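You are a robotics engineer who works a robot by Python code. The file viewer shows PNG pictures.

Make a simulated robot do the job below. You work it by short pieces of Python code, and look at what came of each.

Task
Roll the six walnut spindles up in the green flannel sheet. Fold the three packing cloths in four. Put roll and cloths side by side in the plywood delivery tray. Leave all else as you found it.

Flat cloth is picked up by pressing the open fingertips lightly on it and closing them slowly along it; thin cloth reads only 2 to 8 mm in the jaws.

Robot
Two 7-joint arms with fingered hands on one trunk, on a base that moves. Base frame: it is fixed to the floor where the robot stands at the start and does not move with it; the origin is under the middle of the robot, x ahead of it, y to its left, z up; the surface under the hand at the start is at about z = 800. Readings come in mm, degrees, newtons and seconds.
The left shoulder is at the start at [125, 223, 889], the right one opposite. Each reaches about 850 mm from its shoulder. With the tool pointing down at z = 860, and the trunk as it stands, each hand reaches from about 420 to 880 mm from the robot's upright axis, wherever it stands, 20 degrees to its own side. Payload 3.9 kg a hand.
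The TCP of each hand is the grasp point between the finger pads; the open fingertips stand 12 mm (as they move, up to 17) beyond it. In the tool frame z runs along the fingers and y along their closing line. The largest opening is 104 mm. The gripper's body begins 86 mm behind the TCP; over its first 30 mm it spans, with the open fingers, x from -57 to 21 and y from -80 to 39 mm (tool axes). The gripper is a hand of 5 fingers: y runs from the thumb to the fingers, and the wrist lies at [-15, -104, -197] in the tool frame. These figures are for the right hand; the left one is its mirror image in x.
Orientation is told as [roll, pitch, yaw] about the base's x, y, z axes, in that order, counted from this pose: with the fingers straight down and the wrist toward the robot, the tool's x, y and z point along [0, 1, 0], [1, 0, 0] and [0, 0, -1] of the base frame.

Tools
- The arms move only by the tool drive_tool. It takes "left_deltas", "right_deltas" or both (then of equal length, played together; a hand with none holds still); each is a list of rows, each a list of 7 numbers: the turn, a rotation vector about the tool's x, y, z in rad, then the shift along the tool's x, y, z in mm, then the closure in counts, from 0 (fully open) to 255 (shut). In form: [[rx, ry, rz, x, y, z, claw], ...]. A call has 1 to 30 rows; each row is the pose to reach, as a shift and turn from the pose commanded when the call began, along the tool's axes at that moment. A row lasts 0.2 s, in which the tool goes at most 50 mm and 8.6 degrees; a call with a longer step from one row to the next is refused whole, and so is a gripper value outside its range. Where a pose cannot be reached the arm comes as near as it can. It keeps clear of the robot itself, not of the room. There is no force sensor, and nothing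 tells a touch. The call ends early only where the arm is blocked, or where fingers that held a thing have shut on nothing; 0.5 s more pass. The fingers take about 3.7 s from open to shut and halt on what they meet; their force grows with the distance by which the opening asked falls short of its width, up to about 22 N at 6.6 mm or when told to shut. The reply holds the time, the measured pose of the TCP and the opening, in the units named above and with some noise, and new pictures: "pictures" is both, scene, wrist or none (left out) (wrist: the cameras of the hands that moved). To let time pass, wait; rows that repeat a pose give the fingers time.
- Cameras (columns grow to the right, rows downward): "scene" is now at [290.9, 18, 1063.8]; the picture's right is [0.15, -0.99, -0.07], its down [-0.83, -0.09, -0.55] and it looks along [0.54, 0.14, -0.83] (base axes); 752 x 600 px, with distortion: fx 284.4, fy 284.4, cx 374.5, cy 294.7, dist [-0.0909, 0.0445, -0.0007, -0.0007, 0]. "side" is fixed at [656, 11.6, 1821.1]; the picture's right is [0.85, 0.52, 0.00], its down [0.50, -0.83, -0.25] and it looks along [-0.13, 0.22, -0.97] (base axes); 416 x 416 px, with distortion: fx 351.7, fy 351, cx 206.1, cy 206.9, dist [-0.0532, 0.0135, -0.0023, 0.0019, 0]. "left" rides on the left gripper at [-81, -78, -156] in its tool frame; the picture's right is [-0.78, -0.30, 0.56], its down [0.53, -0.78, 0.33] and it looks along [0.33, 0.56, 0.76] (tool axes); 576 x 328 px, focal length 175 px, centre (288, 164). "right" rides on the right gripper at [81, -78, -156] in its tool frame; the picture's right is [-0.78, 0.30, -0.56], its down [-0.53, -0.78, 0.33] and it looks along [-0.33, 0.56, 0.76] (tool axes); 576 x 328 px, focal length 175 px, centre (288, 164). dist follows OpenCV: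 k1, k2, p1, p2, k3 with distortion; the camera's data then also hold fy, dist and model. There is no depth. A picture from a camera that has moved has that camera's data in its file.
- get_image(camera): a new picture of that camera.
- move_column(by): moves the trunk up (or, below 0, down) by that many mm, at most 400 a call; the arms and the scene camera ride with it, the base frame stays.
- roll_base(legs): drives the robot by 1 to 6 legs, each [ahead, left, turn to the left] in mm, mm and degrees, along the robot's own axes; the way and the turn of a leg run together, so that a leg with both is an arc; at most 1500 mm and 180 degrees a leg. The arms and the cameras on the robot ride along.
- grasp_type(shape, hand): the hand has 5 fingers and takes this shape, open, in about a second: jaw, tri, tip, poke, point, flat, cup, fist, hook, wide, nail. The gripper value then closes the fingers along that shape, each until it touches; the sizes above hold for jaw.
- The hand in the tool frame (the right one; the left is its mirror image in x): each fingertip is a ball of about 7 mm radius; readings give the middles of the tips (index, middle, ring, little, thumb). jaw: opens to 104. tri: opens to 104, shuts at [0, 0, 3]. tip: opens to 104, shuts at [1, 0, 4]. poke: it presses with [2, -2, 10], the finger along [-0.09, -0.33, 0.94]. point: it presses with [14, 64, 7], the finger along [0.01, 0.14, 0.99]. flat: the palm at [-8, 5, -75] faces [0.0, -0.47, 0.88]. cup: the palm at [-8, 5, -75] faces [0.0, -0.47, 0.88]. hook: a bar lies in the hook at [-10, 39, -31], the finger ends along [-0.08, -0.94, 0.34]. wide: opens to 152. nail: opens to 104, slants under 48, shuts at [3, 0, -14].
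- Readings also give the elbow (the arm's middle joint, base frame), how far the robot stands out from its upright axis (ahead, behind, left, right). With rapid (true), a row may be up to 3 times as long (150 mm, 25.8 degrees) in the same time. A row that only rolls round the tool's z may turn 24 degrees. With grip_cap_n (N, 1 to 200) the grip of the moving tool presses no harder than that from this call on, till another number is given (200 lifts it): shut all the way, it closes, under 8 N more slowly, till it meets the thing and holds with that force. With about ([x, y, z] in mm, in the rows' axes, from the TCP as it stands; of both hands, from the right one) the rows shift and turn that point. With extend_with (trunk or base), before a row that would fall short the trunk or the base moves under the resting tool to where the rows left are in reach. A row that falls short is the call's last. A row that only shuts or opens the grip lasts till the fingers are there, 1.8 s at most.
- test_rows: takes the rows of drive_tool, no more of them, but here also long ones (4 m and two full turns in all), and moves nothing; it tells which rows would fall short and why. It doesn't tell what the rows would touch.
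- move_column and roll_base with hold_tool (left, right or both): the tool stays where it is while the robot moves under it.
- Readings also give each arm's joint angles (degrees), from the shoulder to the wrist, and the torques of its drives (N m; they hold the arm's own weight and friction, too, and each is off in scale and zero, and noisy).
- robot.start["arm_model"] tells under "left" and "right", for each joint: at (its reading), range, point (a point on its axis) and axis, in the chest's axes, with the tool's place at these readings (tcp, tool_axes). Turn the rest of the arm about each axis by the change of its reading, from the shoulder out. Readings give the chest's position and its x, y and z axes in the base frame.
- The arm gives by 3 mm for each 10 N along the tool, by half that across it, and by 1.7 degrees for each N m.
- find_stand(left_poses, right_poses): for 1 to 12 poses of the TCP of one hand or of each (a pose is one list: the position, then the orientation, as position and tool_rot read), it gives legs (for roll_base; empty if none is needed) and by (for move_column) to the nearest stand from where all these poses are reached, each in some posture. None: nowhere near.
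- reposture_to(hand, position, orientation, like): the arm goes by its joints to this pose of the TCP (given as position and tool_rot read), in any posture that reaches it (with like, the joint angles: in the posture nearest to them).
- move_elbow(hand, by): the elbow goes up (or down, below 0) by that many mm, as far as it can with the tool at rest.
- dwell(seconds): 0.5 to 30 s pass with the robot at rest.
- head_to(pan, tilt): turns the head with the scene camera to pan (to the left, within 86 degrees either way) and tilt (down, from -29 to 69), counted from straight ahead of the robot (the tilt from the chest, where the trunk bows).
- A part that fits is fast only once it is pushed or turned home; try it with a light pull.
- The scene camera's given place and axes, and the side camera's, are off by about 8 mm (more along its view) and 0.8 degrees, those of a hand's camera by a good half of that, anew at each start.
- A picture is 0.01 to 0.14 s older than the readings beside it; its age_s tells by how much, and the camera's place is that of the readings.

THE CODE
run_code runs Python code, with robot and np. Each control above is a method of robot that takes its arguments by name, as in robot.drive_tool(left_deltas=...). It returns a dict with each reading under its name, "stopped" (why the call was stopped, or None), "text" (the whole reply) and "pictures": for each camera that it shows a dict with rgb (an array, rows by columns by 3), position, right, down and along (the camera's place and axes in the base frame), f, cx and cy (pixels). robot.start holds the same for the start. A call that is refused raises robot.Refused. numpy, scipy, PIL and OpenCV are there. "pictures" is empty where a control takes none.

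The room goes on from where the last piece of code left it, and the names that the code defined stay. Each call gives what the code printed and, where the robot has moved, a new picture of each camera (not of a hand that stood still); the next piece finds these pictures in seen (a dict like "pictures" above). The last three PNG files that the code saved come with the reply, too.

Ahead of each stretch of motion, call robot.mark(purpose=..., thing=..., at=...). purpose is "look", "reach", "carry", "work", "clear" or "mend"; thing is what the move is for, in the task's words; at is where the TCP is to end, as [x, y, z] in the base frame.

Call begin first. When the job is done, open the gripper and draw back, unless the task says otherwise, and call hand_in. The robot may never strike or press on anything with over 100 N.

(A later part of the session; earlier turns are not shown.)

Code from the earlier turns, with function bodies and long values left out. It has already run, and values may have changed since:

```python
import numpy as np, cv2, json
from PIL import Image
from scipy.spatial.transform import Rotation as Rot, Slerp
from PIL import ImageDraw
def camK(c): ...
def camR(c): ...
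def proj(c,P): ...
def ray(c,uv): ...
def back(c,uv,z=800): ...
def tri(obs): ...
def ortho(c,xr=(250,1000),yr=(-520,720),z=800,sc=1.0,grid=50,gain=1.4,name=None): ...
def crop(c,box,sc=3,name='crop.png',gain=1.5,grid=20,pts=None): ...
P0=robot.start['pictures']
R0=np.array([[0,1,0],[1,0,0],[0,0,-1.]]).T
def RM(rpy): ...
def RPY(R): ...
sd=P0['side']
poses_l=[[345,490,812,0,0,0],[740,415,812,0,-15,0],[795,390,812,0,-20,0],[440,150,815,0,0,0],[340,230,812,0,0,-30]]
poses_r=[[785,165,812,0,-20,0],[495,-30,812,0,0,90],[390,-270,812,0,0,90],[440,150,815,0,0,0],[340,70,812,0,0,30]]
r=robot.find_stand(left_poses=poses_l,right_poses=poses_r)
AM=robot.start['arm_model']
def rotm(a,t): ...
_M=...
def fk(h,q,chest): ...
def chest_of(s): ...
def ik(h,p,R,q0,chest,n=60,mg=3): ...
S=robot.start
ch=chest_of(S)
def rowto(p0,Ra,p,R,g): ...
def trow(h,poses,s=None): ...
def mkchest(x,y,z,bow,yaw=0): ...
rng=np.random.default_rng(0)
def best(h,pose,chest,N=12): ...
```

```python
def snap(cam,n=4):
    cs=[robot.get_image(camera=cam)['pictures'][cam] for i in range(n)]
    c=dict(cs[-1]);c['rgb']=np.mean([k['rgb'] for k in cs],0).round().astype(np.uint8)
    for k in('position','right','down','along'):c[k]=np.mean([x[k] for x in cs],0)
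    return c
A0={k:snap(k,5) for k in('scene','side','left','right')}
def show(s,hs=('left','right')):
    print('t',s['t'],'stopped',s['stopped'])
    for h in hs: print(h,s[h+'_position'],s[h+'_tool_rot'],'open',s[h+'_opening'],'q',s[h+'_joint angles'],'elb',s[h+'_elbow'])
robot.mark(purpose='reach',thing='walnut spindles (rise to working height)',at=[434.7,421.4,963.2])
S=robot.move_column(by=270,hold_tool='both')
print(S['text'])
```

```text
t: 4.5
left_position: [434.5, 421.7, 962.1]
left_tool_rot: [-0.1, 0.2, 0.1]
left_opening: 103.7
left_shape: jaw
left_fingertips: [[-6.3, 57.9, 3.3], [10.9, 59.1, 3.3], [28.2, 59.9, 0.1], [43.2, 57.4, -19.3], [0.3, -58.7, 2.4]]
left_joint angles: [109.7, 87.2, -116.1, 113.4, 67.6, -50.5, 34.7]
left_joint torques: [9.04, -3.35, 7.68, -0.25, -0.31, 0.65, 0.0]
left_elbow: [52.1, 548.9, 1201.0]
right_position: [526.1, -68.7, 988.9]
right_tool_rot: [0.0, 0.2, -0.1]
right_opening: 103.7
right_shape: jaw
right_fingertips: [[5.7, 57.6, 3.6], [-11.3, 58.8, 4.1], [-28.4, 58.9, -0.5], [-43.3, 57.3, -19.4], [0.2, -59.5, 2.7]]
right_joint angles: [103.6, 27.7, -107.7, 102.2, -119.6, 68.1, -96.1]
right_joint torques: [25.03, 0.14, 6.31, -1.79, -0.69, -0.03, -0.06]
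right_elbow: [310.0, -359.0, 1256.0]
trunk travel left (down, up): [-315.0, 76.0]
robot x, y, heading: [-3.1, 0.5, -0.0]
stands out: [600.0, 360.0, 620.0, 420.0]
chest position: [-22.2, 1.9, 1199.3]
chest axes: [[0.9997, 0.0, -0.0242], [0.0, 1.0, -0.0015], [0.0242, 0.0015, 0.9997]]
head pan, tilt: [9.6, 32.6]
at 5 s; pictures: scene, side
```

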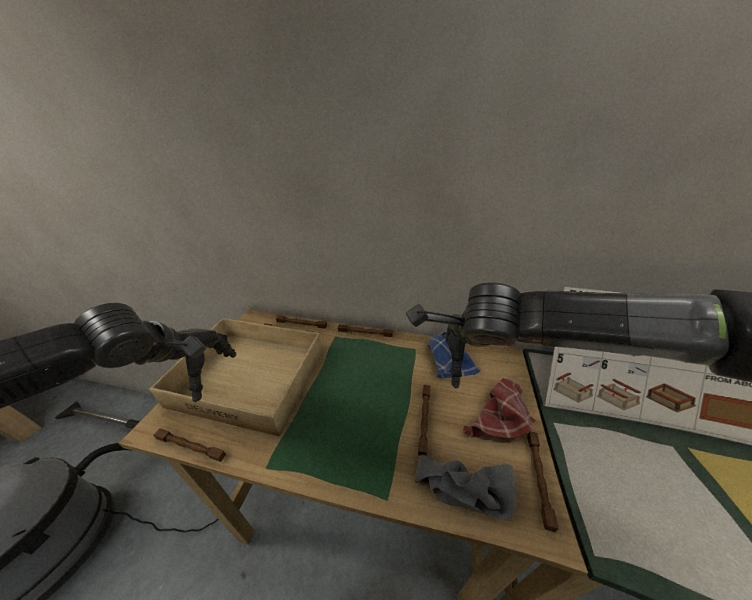

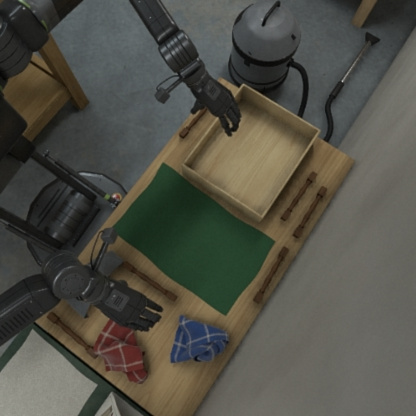

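```python
A1={k:snap(k,5) for k in('scene','side')}
print({k:v for k,v in A1['scene'].items() if k!='rgb'})
crop(A1['side'],(0,120,180,300),6,'a.png',gain=2.2)
crop(A1['scene'],(100,280,640,600),2.6,'b.png')
for z in (300,400,500,600,700): print(z,back(A1['side'],[[88,205],[70,240],[120,200]],z).round())
def best(h,pose,chest,N=10,q0s=None):
    m=_M[h];out=[]
    base=np.array(S[h+'_joint angles'])
    for i in range(N):
        q0=base+rng.normal(0,30,7)*(i>0); q0=np.clip(q0,m['rg'][:,0]+5,m['rg'][:,1]-5)
        q,e,a,pts=ik(h,np.array(pose[:3],float),RM(pose[3:]),q0,chest)
        if e<2 and a<1: out.append((np.minimum(q-m['rg'][:,0],m['rg'][:,1]-q).min(),q,pts[3]))
    if not out:return None
    b=max(out,key=lambda t:t[0]);return round(b[0]),b[1].round().tolist(),b[2].round().tolist()
for bx,by in[(70,150),(120,150)]:
    c=mkchest(-22+bx,by,1199,1.4,-3)
    print(bx,by)
    for p in poses_l:print('L',p,best('left',p,c))
    for p in poses_r+[[495,-30,812,0,0,-90],[390,-270,812,0,0,-90],[700,150,830,0,35,0],[450,150,830,0,35,0],[450,150,830,0,-45,0]]:print('R',p,best('right',p,c))
```

```text
{'position': array([ 100. ,   18.6, 1423.3]), 'right': array([ 0.1672, -0.9859, -0.0025]), 'down': array([-0.5509, -0.0913, -0.8296]), 'along': array([ 0.8176,  0.1401, -0.5584]), 'f': 284.4, 'cx': 374.5, 'cy': 294.7, 'fy': 284.4, 'dist': array([-0.0909,  0.0445, -0.0007, -0.0007,  0.    ]), 'model': 'radial', 'age_s': 0.036}
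300 [[-11.  83. 300.]
 [ 15. -89. 300.]
 [100. 178. 300.]]
400 [[ 33.  78. 400.]
 [ 57. -82. 400.]
 [137. 167. 400.]]
500 [[ 77.  74. 500.]
 [ 99. -76. 500.]
 [173. 156. 500.]]
600 [[121.  69. 600.]
 [141. -69. 600.]
 [210. 145. 600.]]
700 [[164.  64. 700.]
 [183. -62. 700.]
 [246. 134. 700.]]
70 150
L [345, 490, 812, 0, 0, 0] (8, [83.0, 96.0, -133.0, 136.0, 2.0, -43.0, 86.0], [90.0, 697.0, 1188.0])
L [740, 415, 812, 0, -15, 0] (47, [72.0, 42.0, -100.0, 69.0, 26.0, -30.0, 77.0], [350.0, 559.0, 1111.0])
L [795, 390, 812, 0, -20, 0] (50, [67.0, 31.0, -91.0, 52.0, 22.0, -25.0, 72.0], [370.0, 507.0, 1081.0])
L [440, 150, 815, 0, 0, 0] (27, [81.0, 17.0, -117.0, 117.0, 31.0, -84.0, 118.0], [412.0, 433.0, 1131.0])
L [340, 230, 812, 0, 0, -30] (5, [50.0, 49.0, -99.0, 139.0, 7.0, -73.0, 74.0], [280.0, 595.0, 1046.0])
R [785, 165, 812, 0, -20, 0] None
R [495, -30, 812, 0, 0, 90] None
R [390, -270, 812, 0, 0, 90] (43, [74.0, 77.0, -104.0, 87.0, -50.0, 61.0, 77.0], [145.0, -395.0, 1164.0])
R [440, 150, 815, 0, 0, 0] (21, [89.0, 6.0, -125.0, 112.0, -143.0, 76.0, -57.0], [399.0, -114.0, 1174.0])
R [340, 70, 812, 0, 0, 30] None
R [495, -30, 812, 0, 0, -90] (22, [91.0, 14.0, -125.0, 90.0, -101.0, 91.0, -13.0], [391.0, -158.0, 1183.0])
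R [390, -270, 812, 0, 0, -90] (24, [86.0, 63.0, -122.0, 116.0, -130.0, 91.0, -28.0], [219.0, -369.0, 1171.0])
R [700, 150, 830, 0, 35, 0] None
R [450, 150, 830, 0, 35, 0] (35, [81.0, 12.0, -104.0, 89.0, -102.0, 74.0, -103.0], [390.0, -142.0, 1138.0])
R [450, 150, 830, 0, -45, 0] None
120 150
L [345, 490, 812, 0, 0, 0] (3, [19.0, 99.0, -84.0, 141.0, -18.0, -45.0, 107.0], [156.0, 696.0, 1229.0])
L [740, 415, 812, 0, -15, 0] (60, [62.0, 49.0, -87.0, 83.0, 18.0, -38.0, 75.0], [360.0, 594.0, 1089.0])
L [795, 390, 812, 0, -20, 0] (62, [56.0, 39.0, -73.0, 70.0, 13.0, -35.0, 67.0], [377.0, 549.0, 1048.0])
L [440, 150, 815, 0, 0, 0] (21, [86.0, 10.0, -126.0, 123.0, 33.0, -87.0, 132.0], [471.0, 396.0, 1155.0])
L [340, 230, 812, 0, 0, -30] None
R [785, 165, 812, 0, -20, 0] (15, [80.0, -8.0, -128.0, 47.0, -148.0, 41.0, -75.0], [441.0, -33.0, 1124.0])
R [495, -30, 812, 0, 0, 90] (37, [80.0, 51.0, -110.0, 101.0, -67.0, 40.0, 117.0], [325.0, -331.0, 1147.0])
R [390, -270, 812, 0, 0, 90] (48, [66.0, 85.0, -98.0, 96.0, -53.0, 59.0, 77.0], [152.0, -402.0, 1173.0])
R [440, 150, 815, 0, 0, 0] (18, [86.0, 6.0, -124.0, 120.0, -146.0, 84.0, -52.0], [447.0, -108.0, 1154.0])
R [340, 70, 812, 0, 0, 30] None
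R [495, -30, 812, 0, 0, -90] (21, [89.0, 18.0, -123.0, 101.0, -103.0, 94.0, -5.0], [436.0, -175.0, 1176.0])
R [390, -270, 812, 0, 0, -90] (19, [85.0, 69.0, -125.0, 125.0, -135.0, 93.0, -24.0], [238.0, -382.0, 1171.0])
R [700, 150, 830, 0, 35, 0] None
R [450, 150, 830, 0, 35, 0] (38, [79.0, 15.0, -102.0, 100.0, -107.0, 77.0, -94.0], [433.0, -156.0, 1123.0])
R [450, 150, 830, 0, -45, 0] None
at 5 s; pictures: a.png, b.png
```

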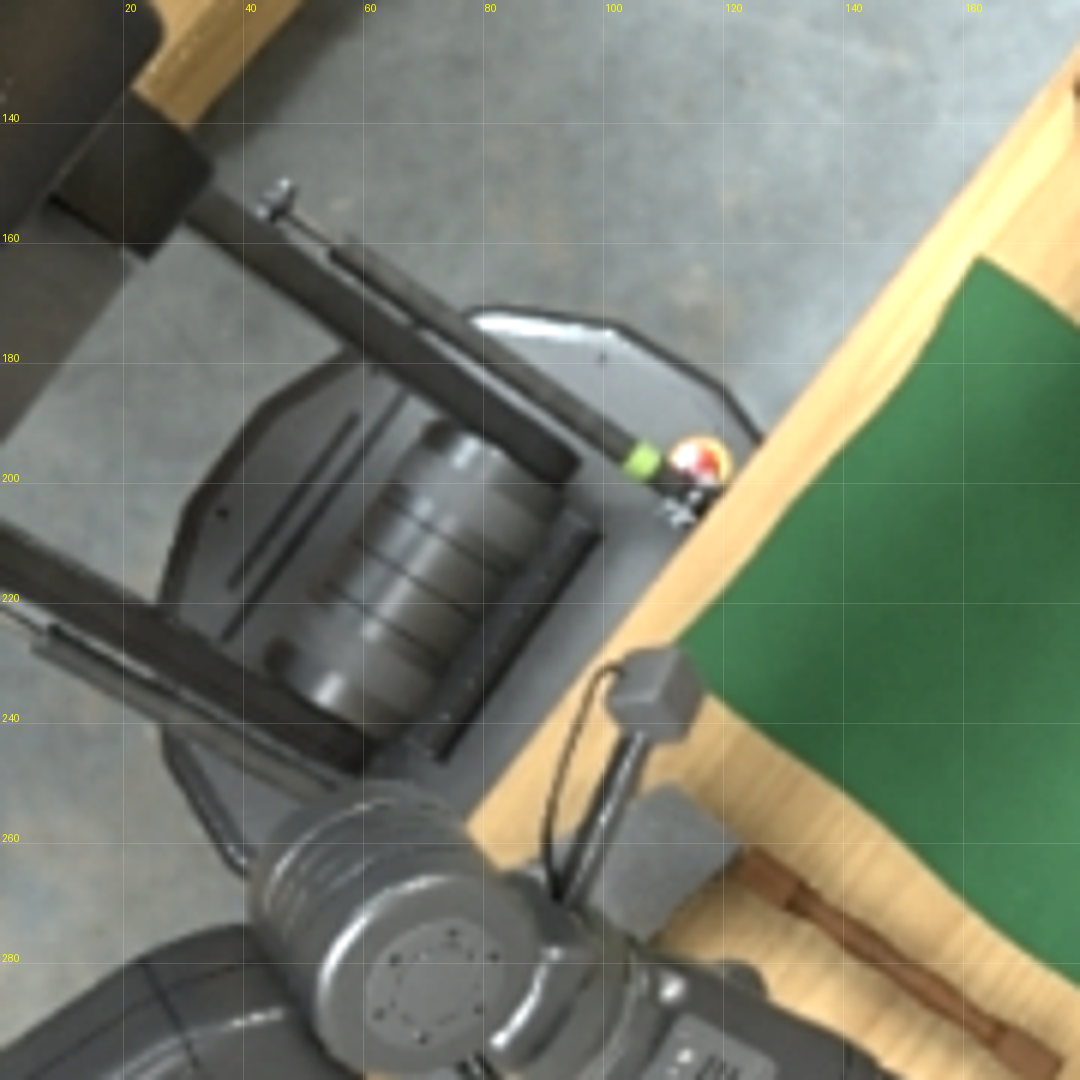

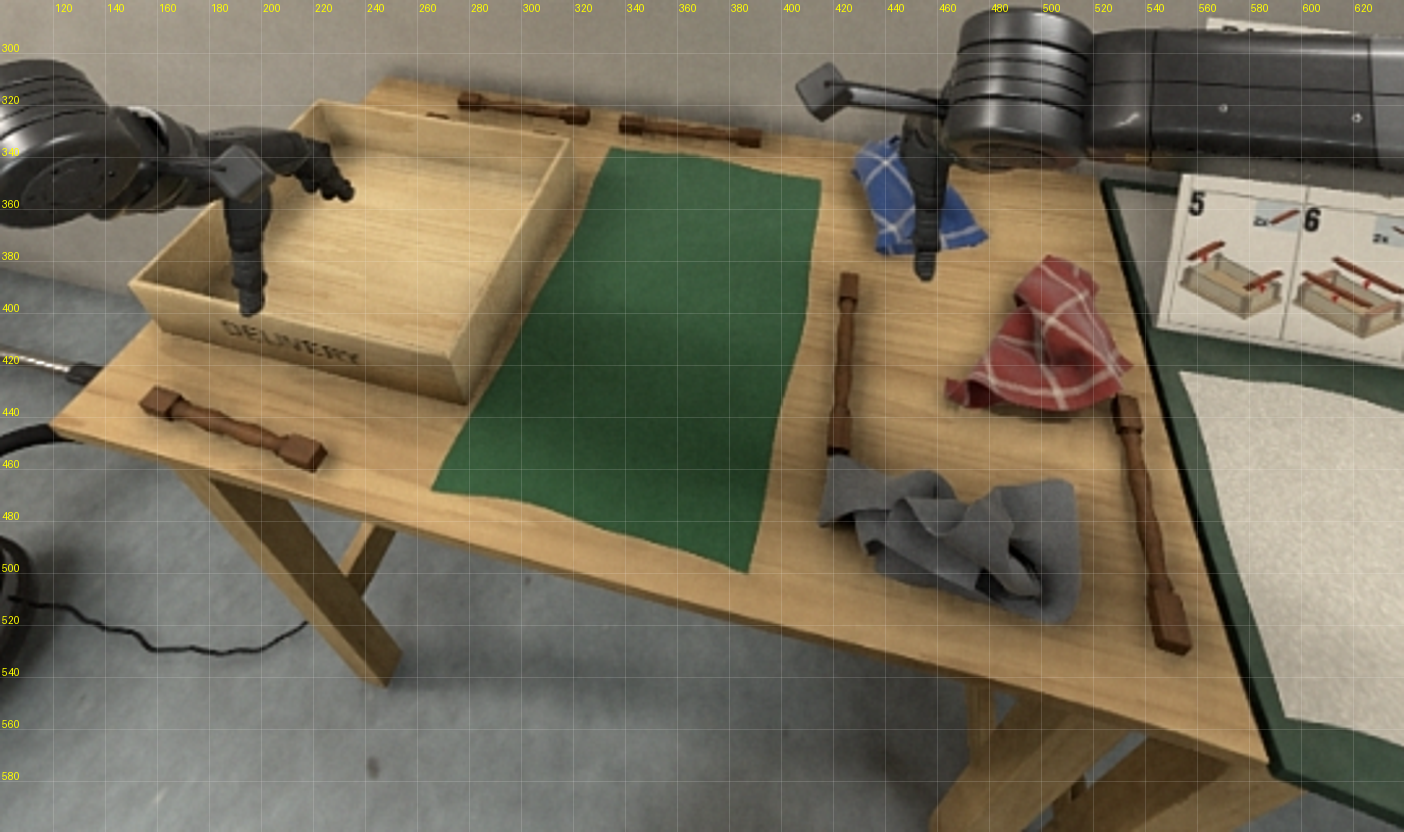

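```python
ims=[ortho(c,xr=(280,860),yr=(-330,680),sc=1.4,gain=1.5) for c in (A0['scene'],A1['scene'],A1['side'])]
ims[1].save('b.png');ims[2].save('c.png')
crop(A0['left'],(200,0,576,328),3.6,'a.png')
```

```text
at 5 s; pictures: b.png, c.png, a.png
```

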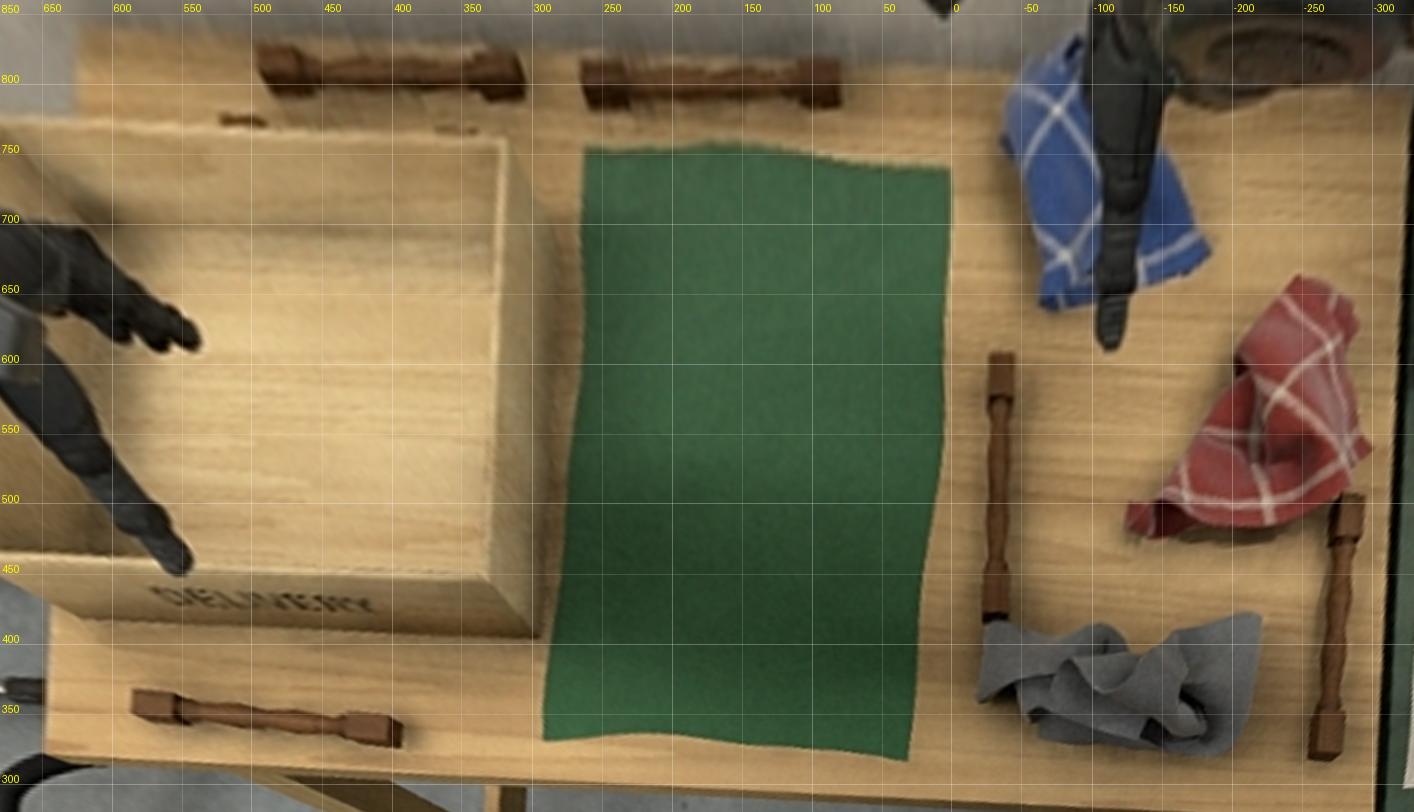

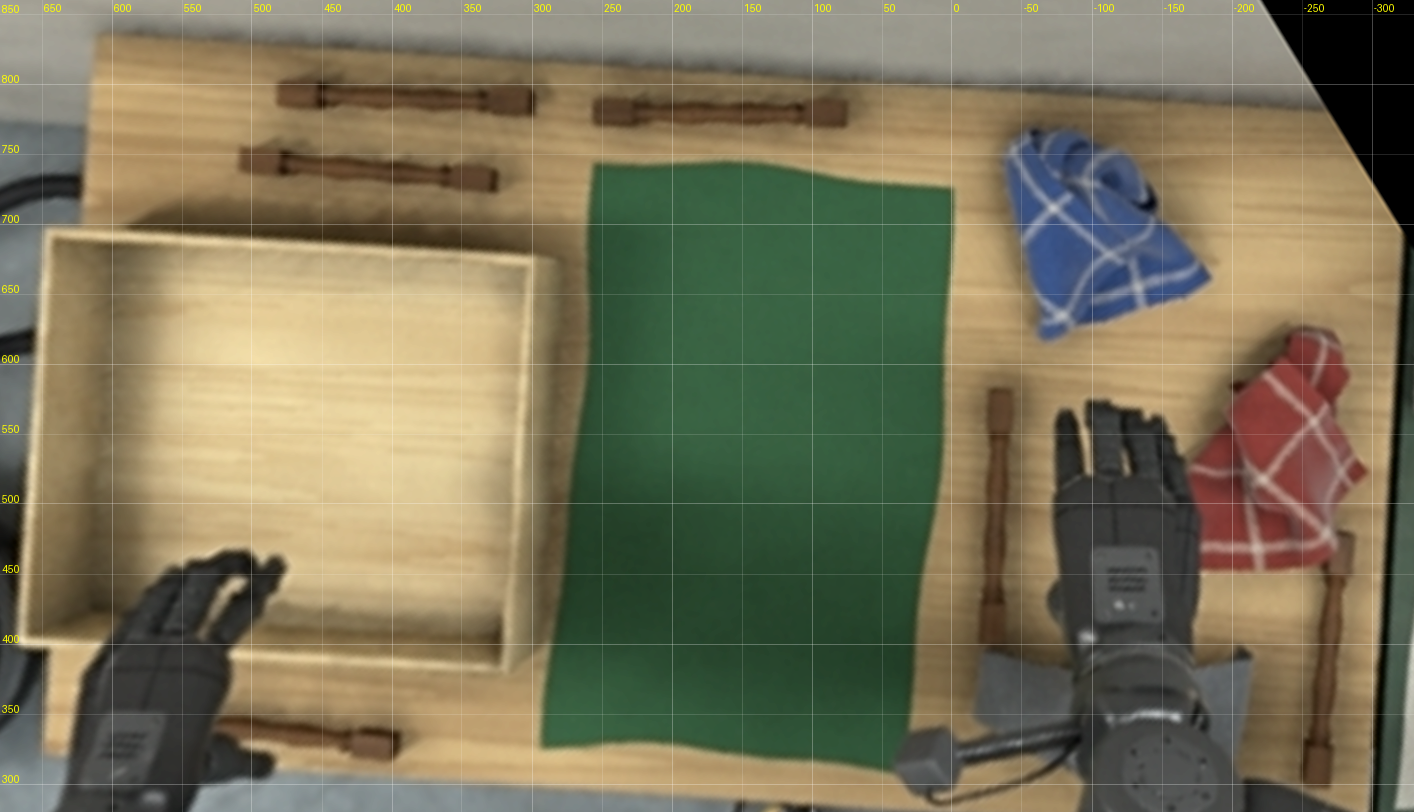

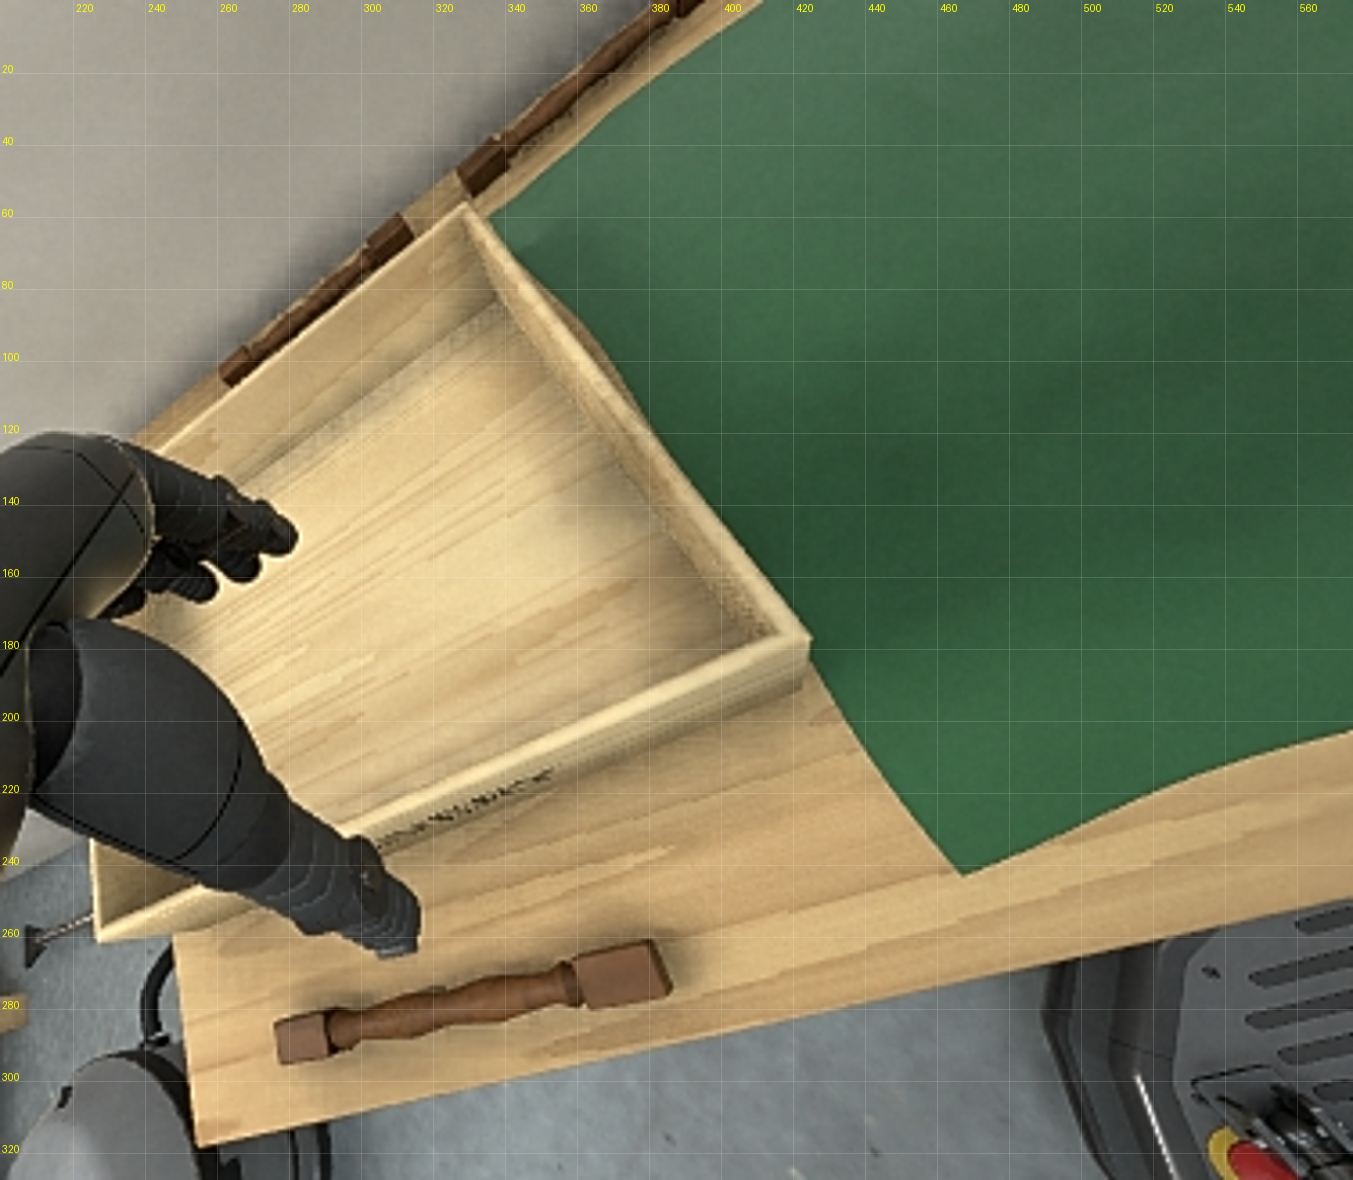

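```python
V={'s0':('scene',A0['scene']),'s1':('scene',A1['scene']),'d':('side',A1['side']),'l0':('left',A0['left']),'r0':('right',A0['right'])}
def cb(u,v): return (100+u/2.6-.5,280+v/2.6-.5)
def cl(u,v): return (200+u/3.6-.5,v/3.6-.5)
def cd(u,v): return (u/3-.5,v/3-.5)
def cs(u,v): return (u/2-.5,v/2-.5)
OB={'G1':{'s0':cs(266,756),'s1':cb(431,489),'d':cd(489,488),'l0':cl(963,876)},
'G2':{'s0':cs(769,880),'s1':cb(748,574)},
'G3':{'s0':cs(875,312),'s1':cb(821,181),'d':cd(678,946),'r0':(247,122)},
'G4':{'s0':cs(580,296),'s1':cb(611,147),'d':cd(825,724),'r0':(139,37)},
'T1':{'s1':cb(49,428),'d':cd(662,232),'l0':cl(198,1147)},
'T2':{'s1':cb(386,76),'d':cd(1063,480)},
'R1':{'s0':cs(234,556),'s1':cb(451,362),'d':cd(545,495),'l0':cl(812,637)},
'R2':{'s0':cs(496,254),'s1':cb(571,138),'d':cd(787,655),'l0':cl(466,201)},
'R3':{'s0':cs(128,237),'s1':cb(319,100),'d':cd(961,391)},
'R4':{'s1':cb(128,285),'d':cd(728,252),'l0':cl(99,942)},
'B1':{'s0':cs(336,631),'s1':cb(467,405),'l0':cl(802,686)},
}
def montage(items,r=10,sc=7,name='m.png',cols=10):
    n=len(items);W=(2*r+1)*sc
    M=Image.new('RGB',(W*min(cols,n),W*((n+cols-1)//cols)))
    for i,(lab,c,uv) in enumerate(items):
        T=np.array([[1/sc,0,uv[0]-(W/2-.5)/sc],[0,1/sc,uv[1]-(W/2-.5)/sc]])
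        im=cv2.warpAffine(c['rgb'],T,(W,W),flags=cv2.INTER_CUBIC|cv2.WARP_INVERSE_MAP)
        I=Image.fromarray(np.clip(im*1.7,0,255).astype(np.uint8));d=ImageDraw.Draw(I)
        d.ellipse([W/2-2,W/2-2,W/2+2,W/2+2],outline=(255,0,255));d.text((2,2),lab,fill=(255,255,0))
        M.paste(I,(W*(i%cols),W*(i//cols)))
    M.save(name)
def subpix(c,uv,w=4):
    rgb=c['rgb'].astype(np.float32);g=(rgb[...,0]-rgb[...,1]*0.8).astype(np.float32)
    p=np.array([[uv]],np.float32);cv2.cornerSubPix(g,p,(w,w),(-1,-1),(3,50,0.01));return tuple(p[0,0].astype(float))
for k in('G1','G2','G3','G4'):
    for v in OB[k]:OB[k][v]=subpix(V[v][1],OB[k][v])
def tipsW(s,h): return np.array(s[h+'_position'])+np.array(s[h+'_fingertips'])@RM(s[h+'_tool_rot']).T
items=[(k+v,V[v][1],uv) for k in OB for v,uv in OB[k].items()]
montage(items,name='a.png')
items=[]
for v,s,hs in[('s0',robot.start,['right']),('s1',S,['left','right']),('d',S,['left','right']),('l0',robot.start,['left']),('r0',robot.start,['right'])]:
    for h in hs:
        for i in(0,4):
            uv=proj(V[v][1],tipsW(s,h)[i]);items.append((f'{v}{h[0]}{i} {uv.round(1)}',V[v][1],uv))
montage(items,r=20,sc=6,name='b.png',cols=6)
```

```text
at 5 s; pictures: a.png, b.png
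```

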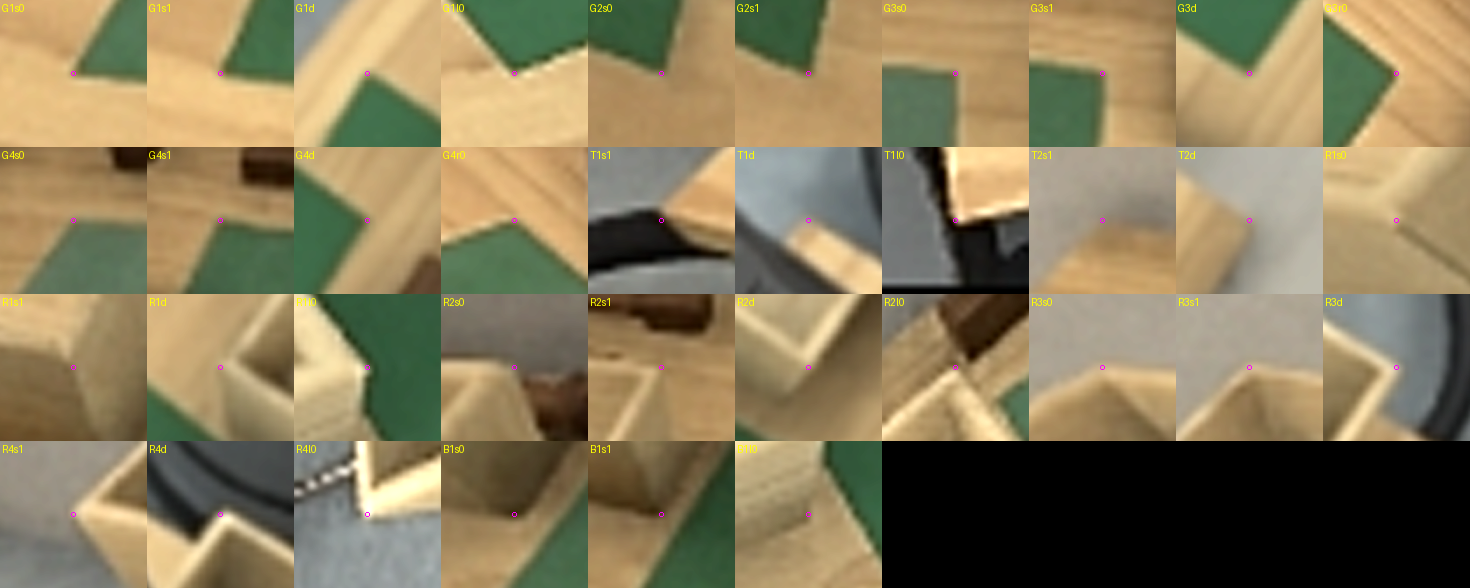

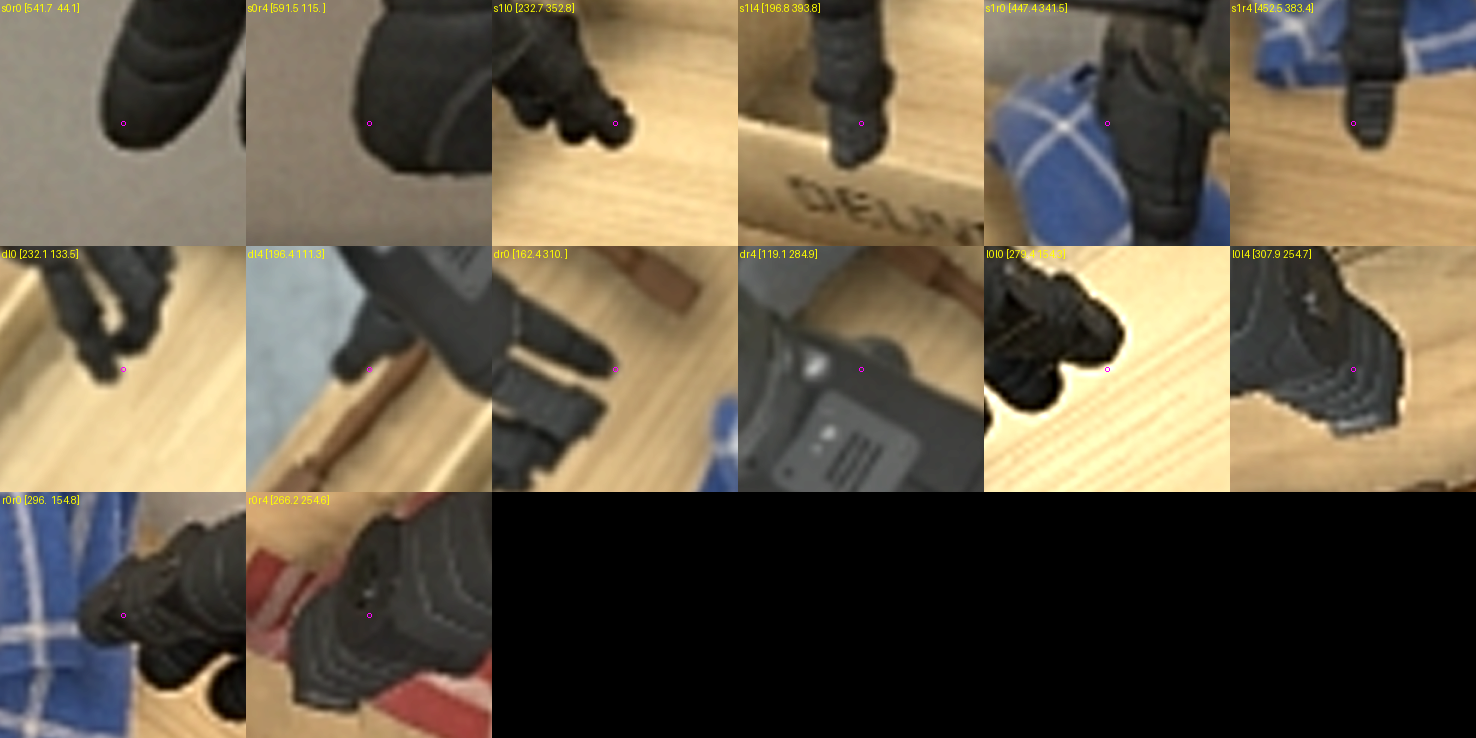

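```python
from scipy.optimize import least_squares
def sh(k,v,dx,dy): OB[k][v]=(OB[k][v][0]+dx/7,OB[k][v][1]+dy/7)
sh('T1','s1',-3,-8);sh('T1','d',-3,0);sh('T2','s1',-6,2);sh('R1','s1',0,-8);sh('R1','d',2,-4);sh('R1','s0',-3,0);sh('R2','s0',-10,-3);sh('R4','d',5,-3);sh('R4','l0',-3,3);sh('R2','d',0,3)
KN=[] # (view, point3d, uv, sigma)
def kn(v,s,h,i,dx,dy,sg): 
    p=tipsW(s,h)[i];KN.append((v,p,proj(V[v][1],p)+[dx,dy],sg))
kn('s0',robot.start,'right',0,2.4,-1.3,2.5);kn('s1',S,'left',0,0,.7,1);kn('s1',S,'left',4,-.6,2,1.5);kn('s1',S,'right',4,2.8,.8,1.5)
kn('d',S,'left',0,-3.2,-.5,1);kn('d',S,'left',4,-3.2,-.7,1);kn('d',S,'right',0,-2.8,-1.3,1);kn('l0',robot.start,'left',0,-1.7,-5.2,1.5);kn('r0',robot.start,'right',0,-2.7,.3,1.5)
CAMS=['scene','side','left','right'];CAL={k:np.zeros(6) for k in CAMS}
def corr(c,e):
    R=camR(c);c2=dict(c);c2['position']=c['position']+R.T@e[:3]
    R2=Rot.from_rotvec(np.radians(e[3:])).as_matrix().T@R
    c2['right'],c2['down'],c2['along']=R2;return c2
ONT={'G1':1.5,'G2':1.5,'G3':1.5,'G4':1.5,'T1':0,'T2':0,'B1':0}
def BA(verbose=True):
    global ZT,PT
    names=list(OB)
    p0=[tri([(V[v][1],uv) for v,uv in OB[k].items()])[0] for k in names]
    x0=np.r_[np.zeros(24),800,np.ravel(p0)]
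    def res(x,lab=False):
        C={v:corr(c,x[6*CAMS.index(n):6*CAMS.index(n)+6]) for v,(n,c) in V.items()}
        r=[];L=[]
        for i,k in enumerate(names):
            p=x[25+3*i:28+3*i]
            for v,uv in OB[k].items():
                e=proj(C[v],p)-uv;r+=list(e/(0.4 if k[0]=='G' else 0.7));L.append((k,v,e.round(1)))
            if k in ONT:r.append((p[2]-x[24]-ONT[k])/0.5)
        for v,p,uv,sg in KN:
            e=proj(C[v],p)-uv;r+=list(e/sg);L.append(('kn',v,e.round(1)))
        for j,n in enumerate(CAMS):
            f=1 if j<2 else .6
            r+=list(x[6*j:6*j+6]/(f*np.array([6,6,9,.6,.6,.6])))
        r.append((x[24]-800)/8)
        return L if lab else np.array(r)
    o=least_squares(res,x0,loss='soft_l1',f_scale=2)
    x=o.x;cov=np.linalg.inv(o.jac.T@o.jac)
    for j,n in enumerate(CAMS):CAL[n]=x[6*j:6*j+6]
    ZT=x[24];PT={k:x[25+3*i:28+3*i] for i,k in enumerate(names)}
    if verbose:
        print('cost',o.cost,'ZT',ZT,np.sqrt(cov[24,24]));print({k:v.round(2).tolist() for k,v in CAL.items()});print({k:v.round(1).tolist() for k,v in PT.items()})
        print([l for l in res(x,True) if np.abs(l[2]).max()>.9])
BA()
def C(n,c): return corr(c,CAL[n])
ortho(C('side',A1['side']),xr=(280,860),yr=(-330,680),z=ZT+16,sc=1.5,name='a.png')
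ortho(C('scene',A1['scene']),xr=(280,860),yr=(-330,680),z=ZT+9,sc=1.5,name='b.png')
```

```text
cost 13.221528479065578 ZT 802.6538392175903 1.4127497847811483
{'scene': [-5.61, -0.92, 2.94, -0.01, 0.46, 0.41], 'side': [0.5, -0.43, -5.81, -0.13, 0.46, -0.32], 'left': [2.3, 4.16, 5.07, -0.27, 0.18, 0.0], 'right': [2.68, -0.08, -1.99, 0.08, 0.12, -0.01]}
{'G1': [334.8, 294.7, 803.7], 'G2': [317.2, 36.8, 804.1], 'G3': [735.8, 2.1, 804.1], 'G4': [753.7, 259.8, 804.4], 'T1': [329.5, 650.7, 802.6], 'T2': [843.0, 619.3, 802.7], 'R1': [407.2, 295.8, 875.9], 'R2': [684.3, 281.2, 876.8], 'R3': [700.8, 606.1, 876.9], 'R4': [424.7, 624.4, 874.7], 'B1': [407.7, 296.5, 803.0]}
[('kn', 's0', array([ 2.6, -1.3])), ('kn', 's1', array([-0.5,  1.2])), ('kn', 's1', array([-1.2, -0.7]))]
at 5 s; pictures: a.png, b.png
```

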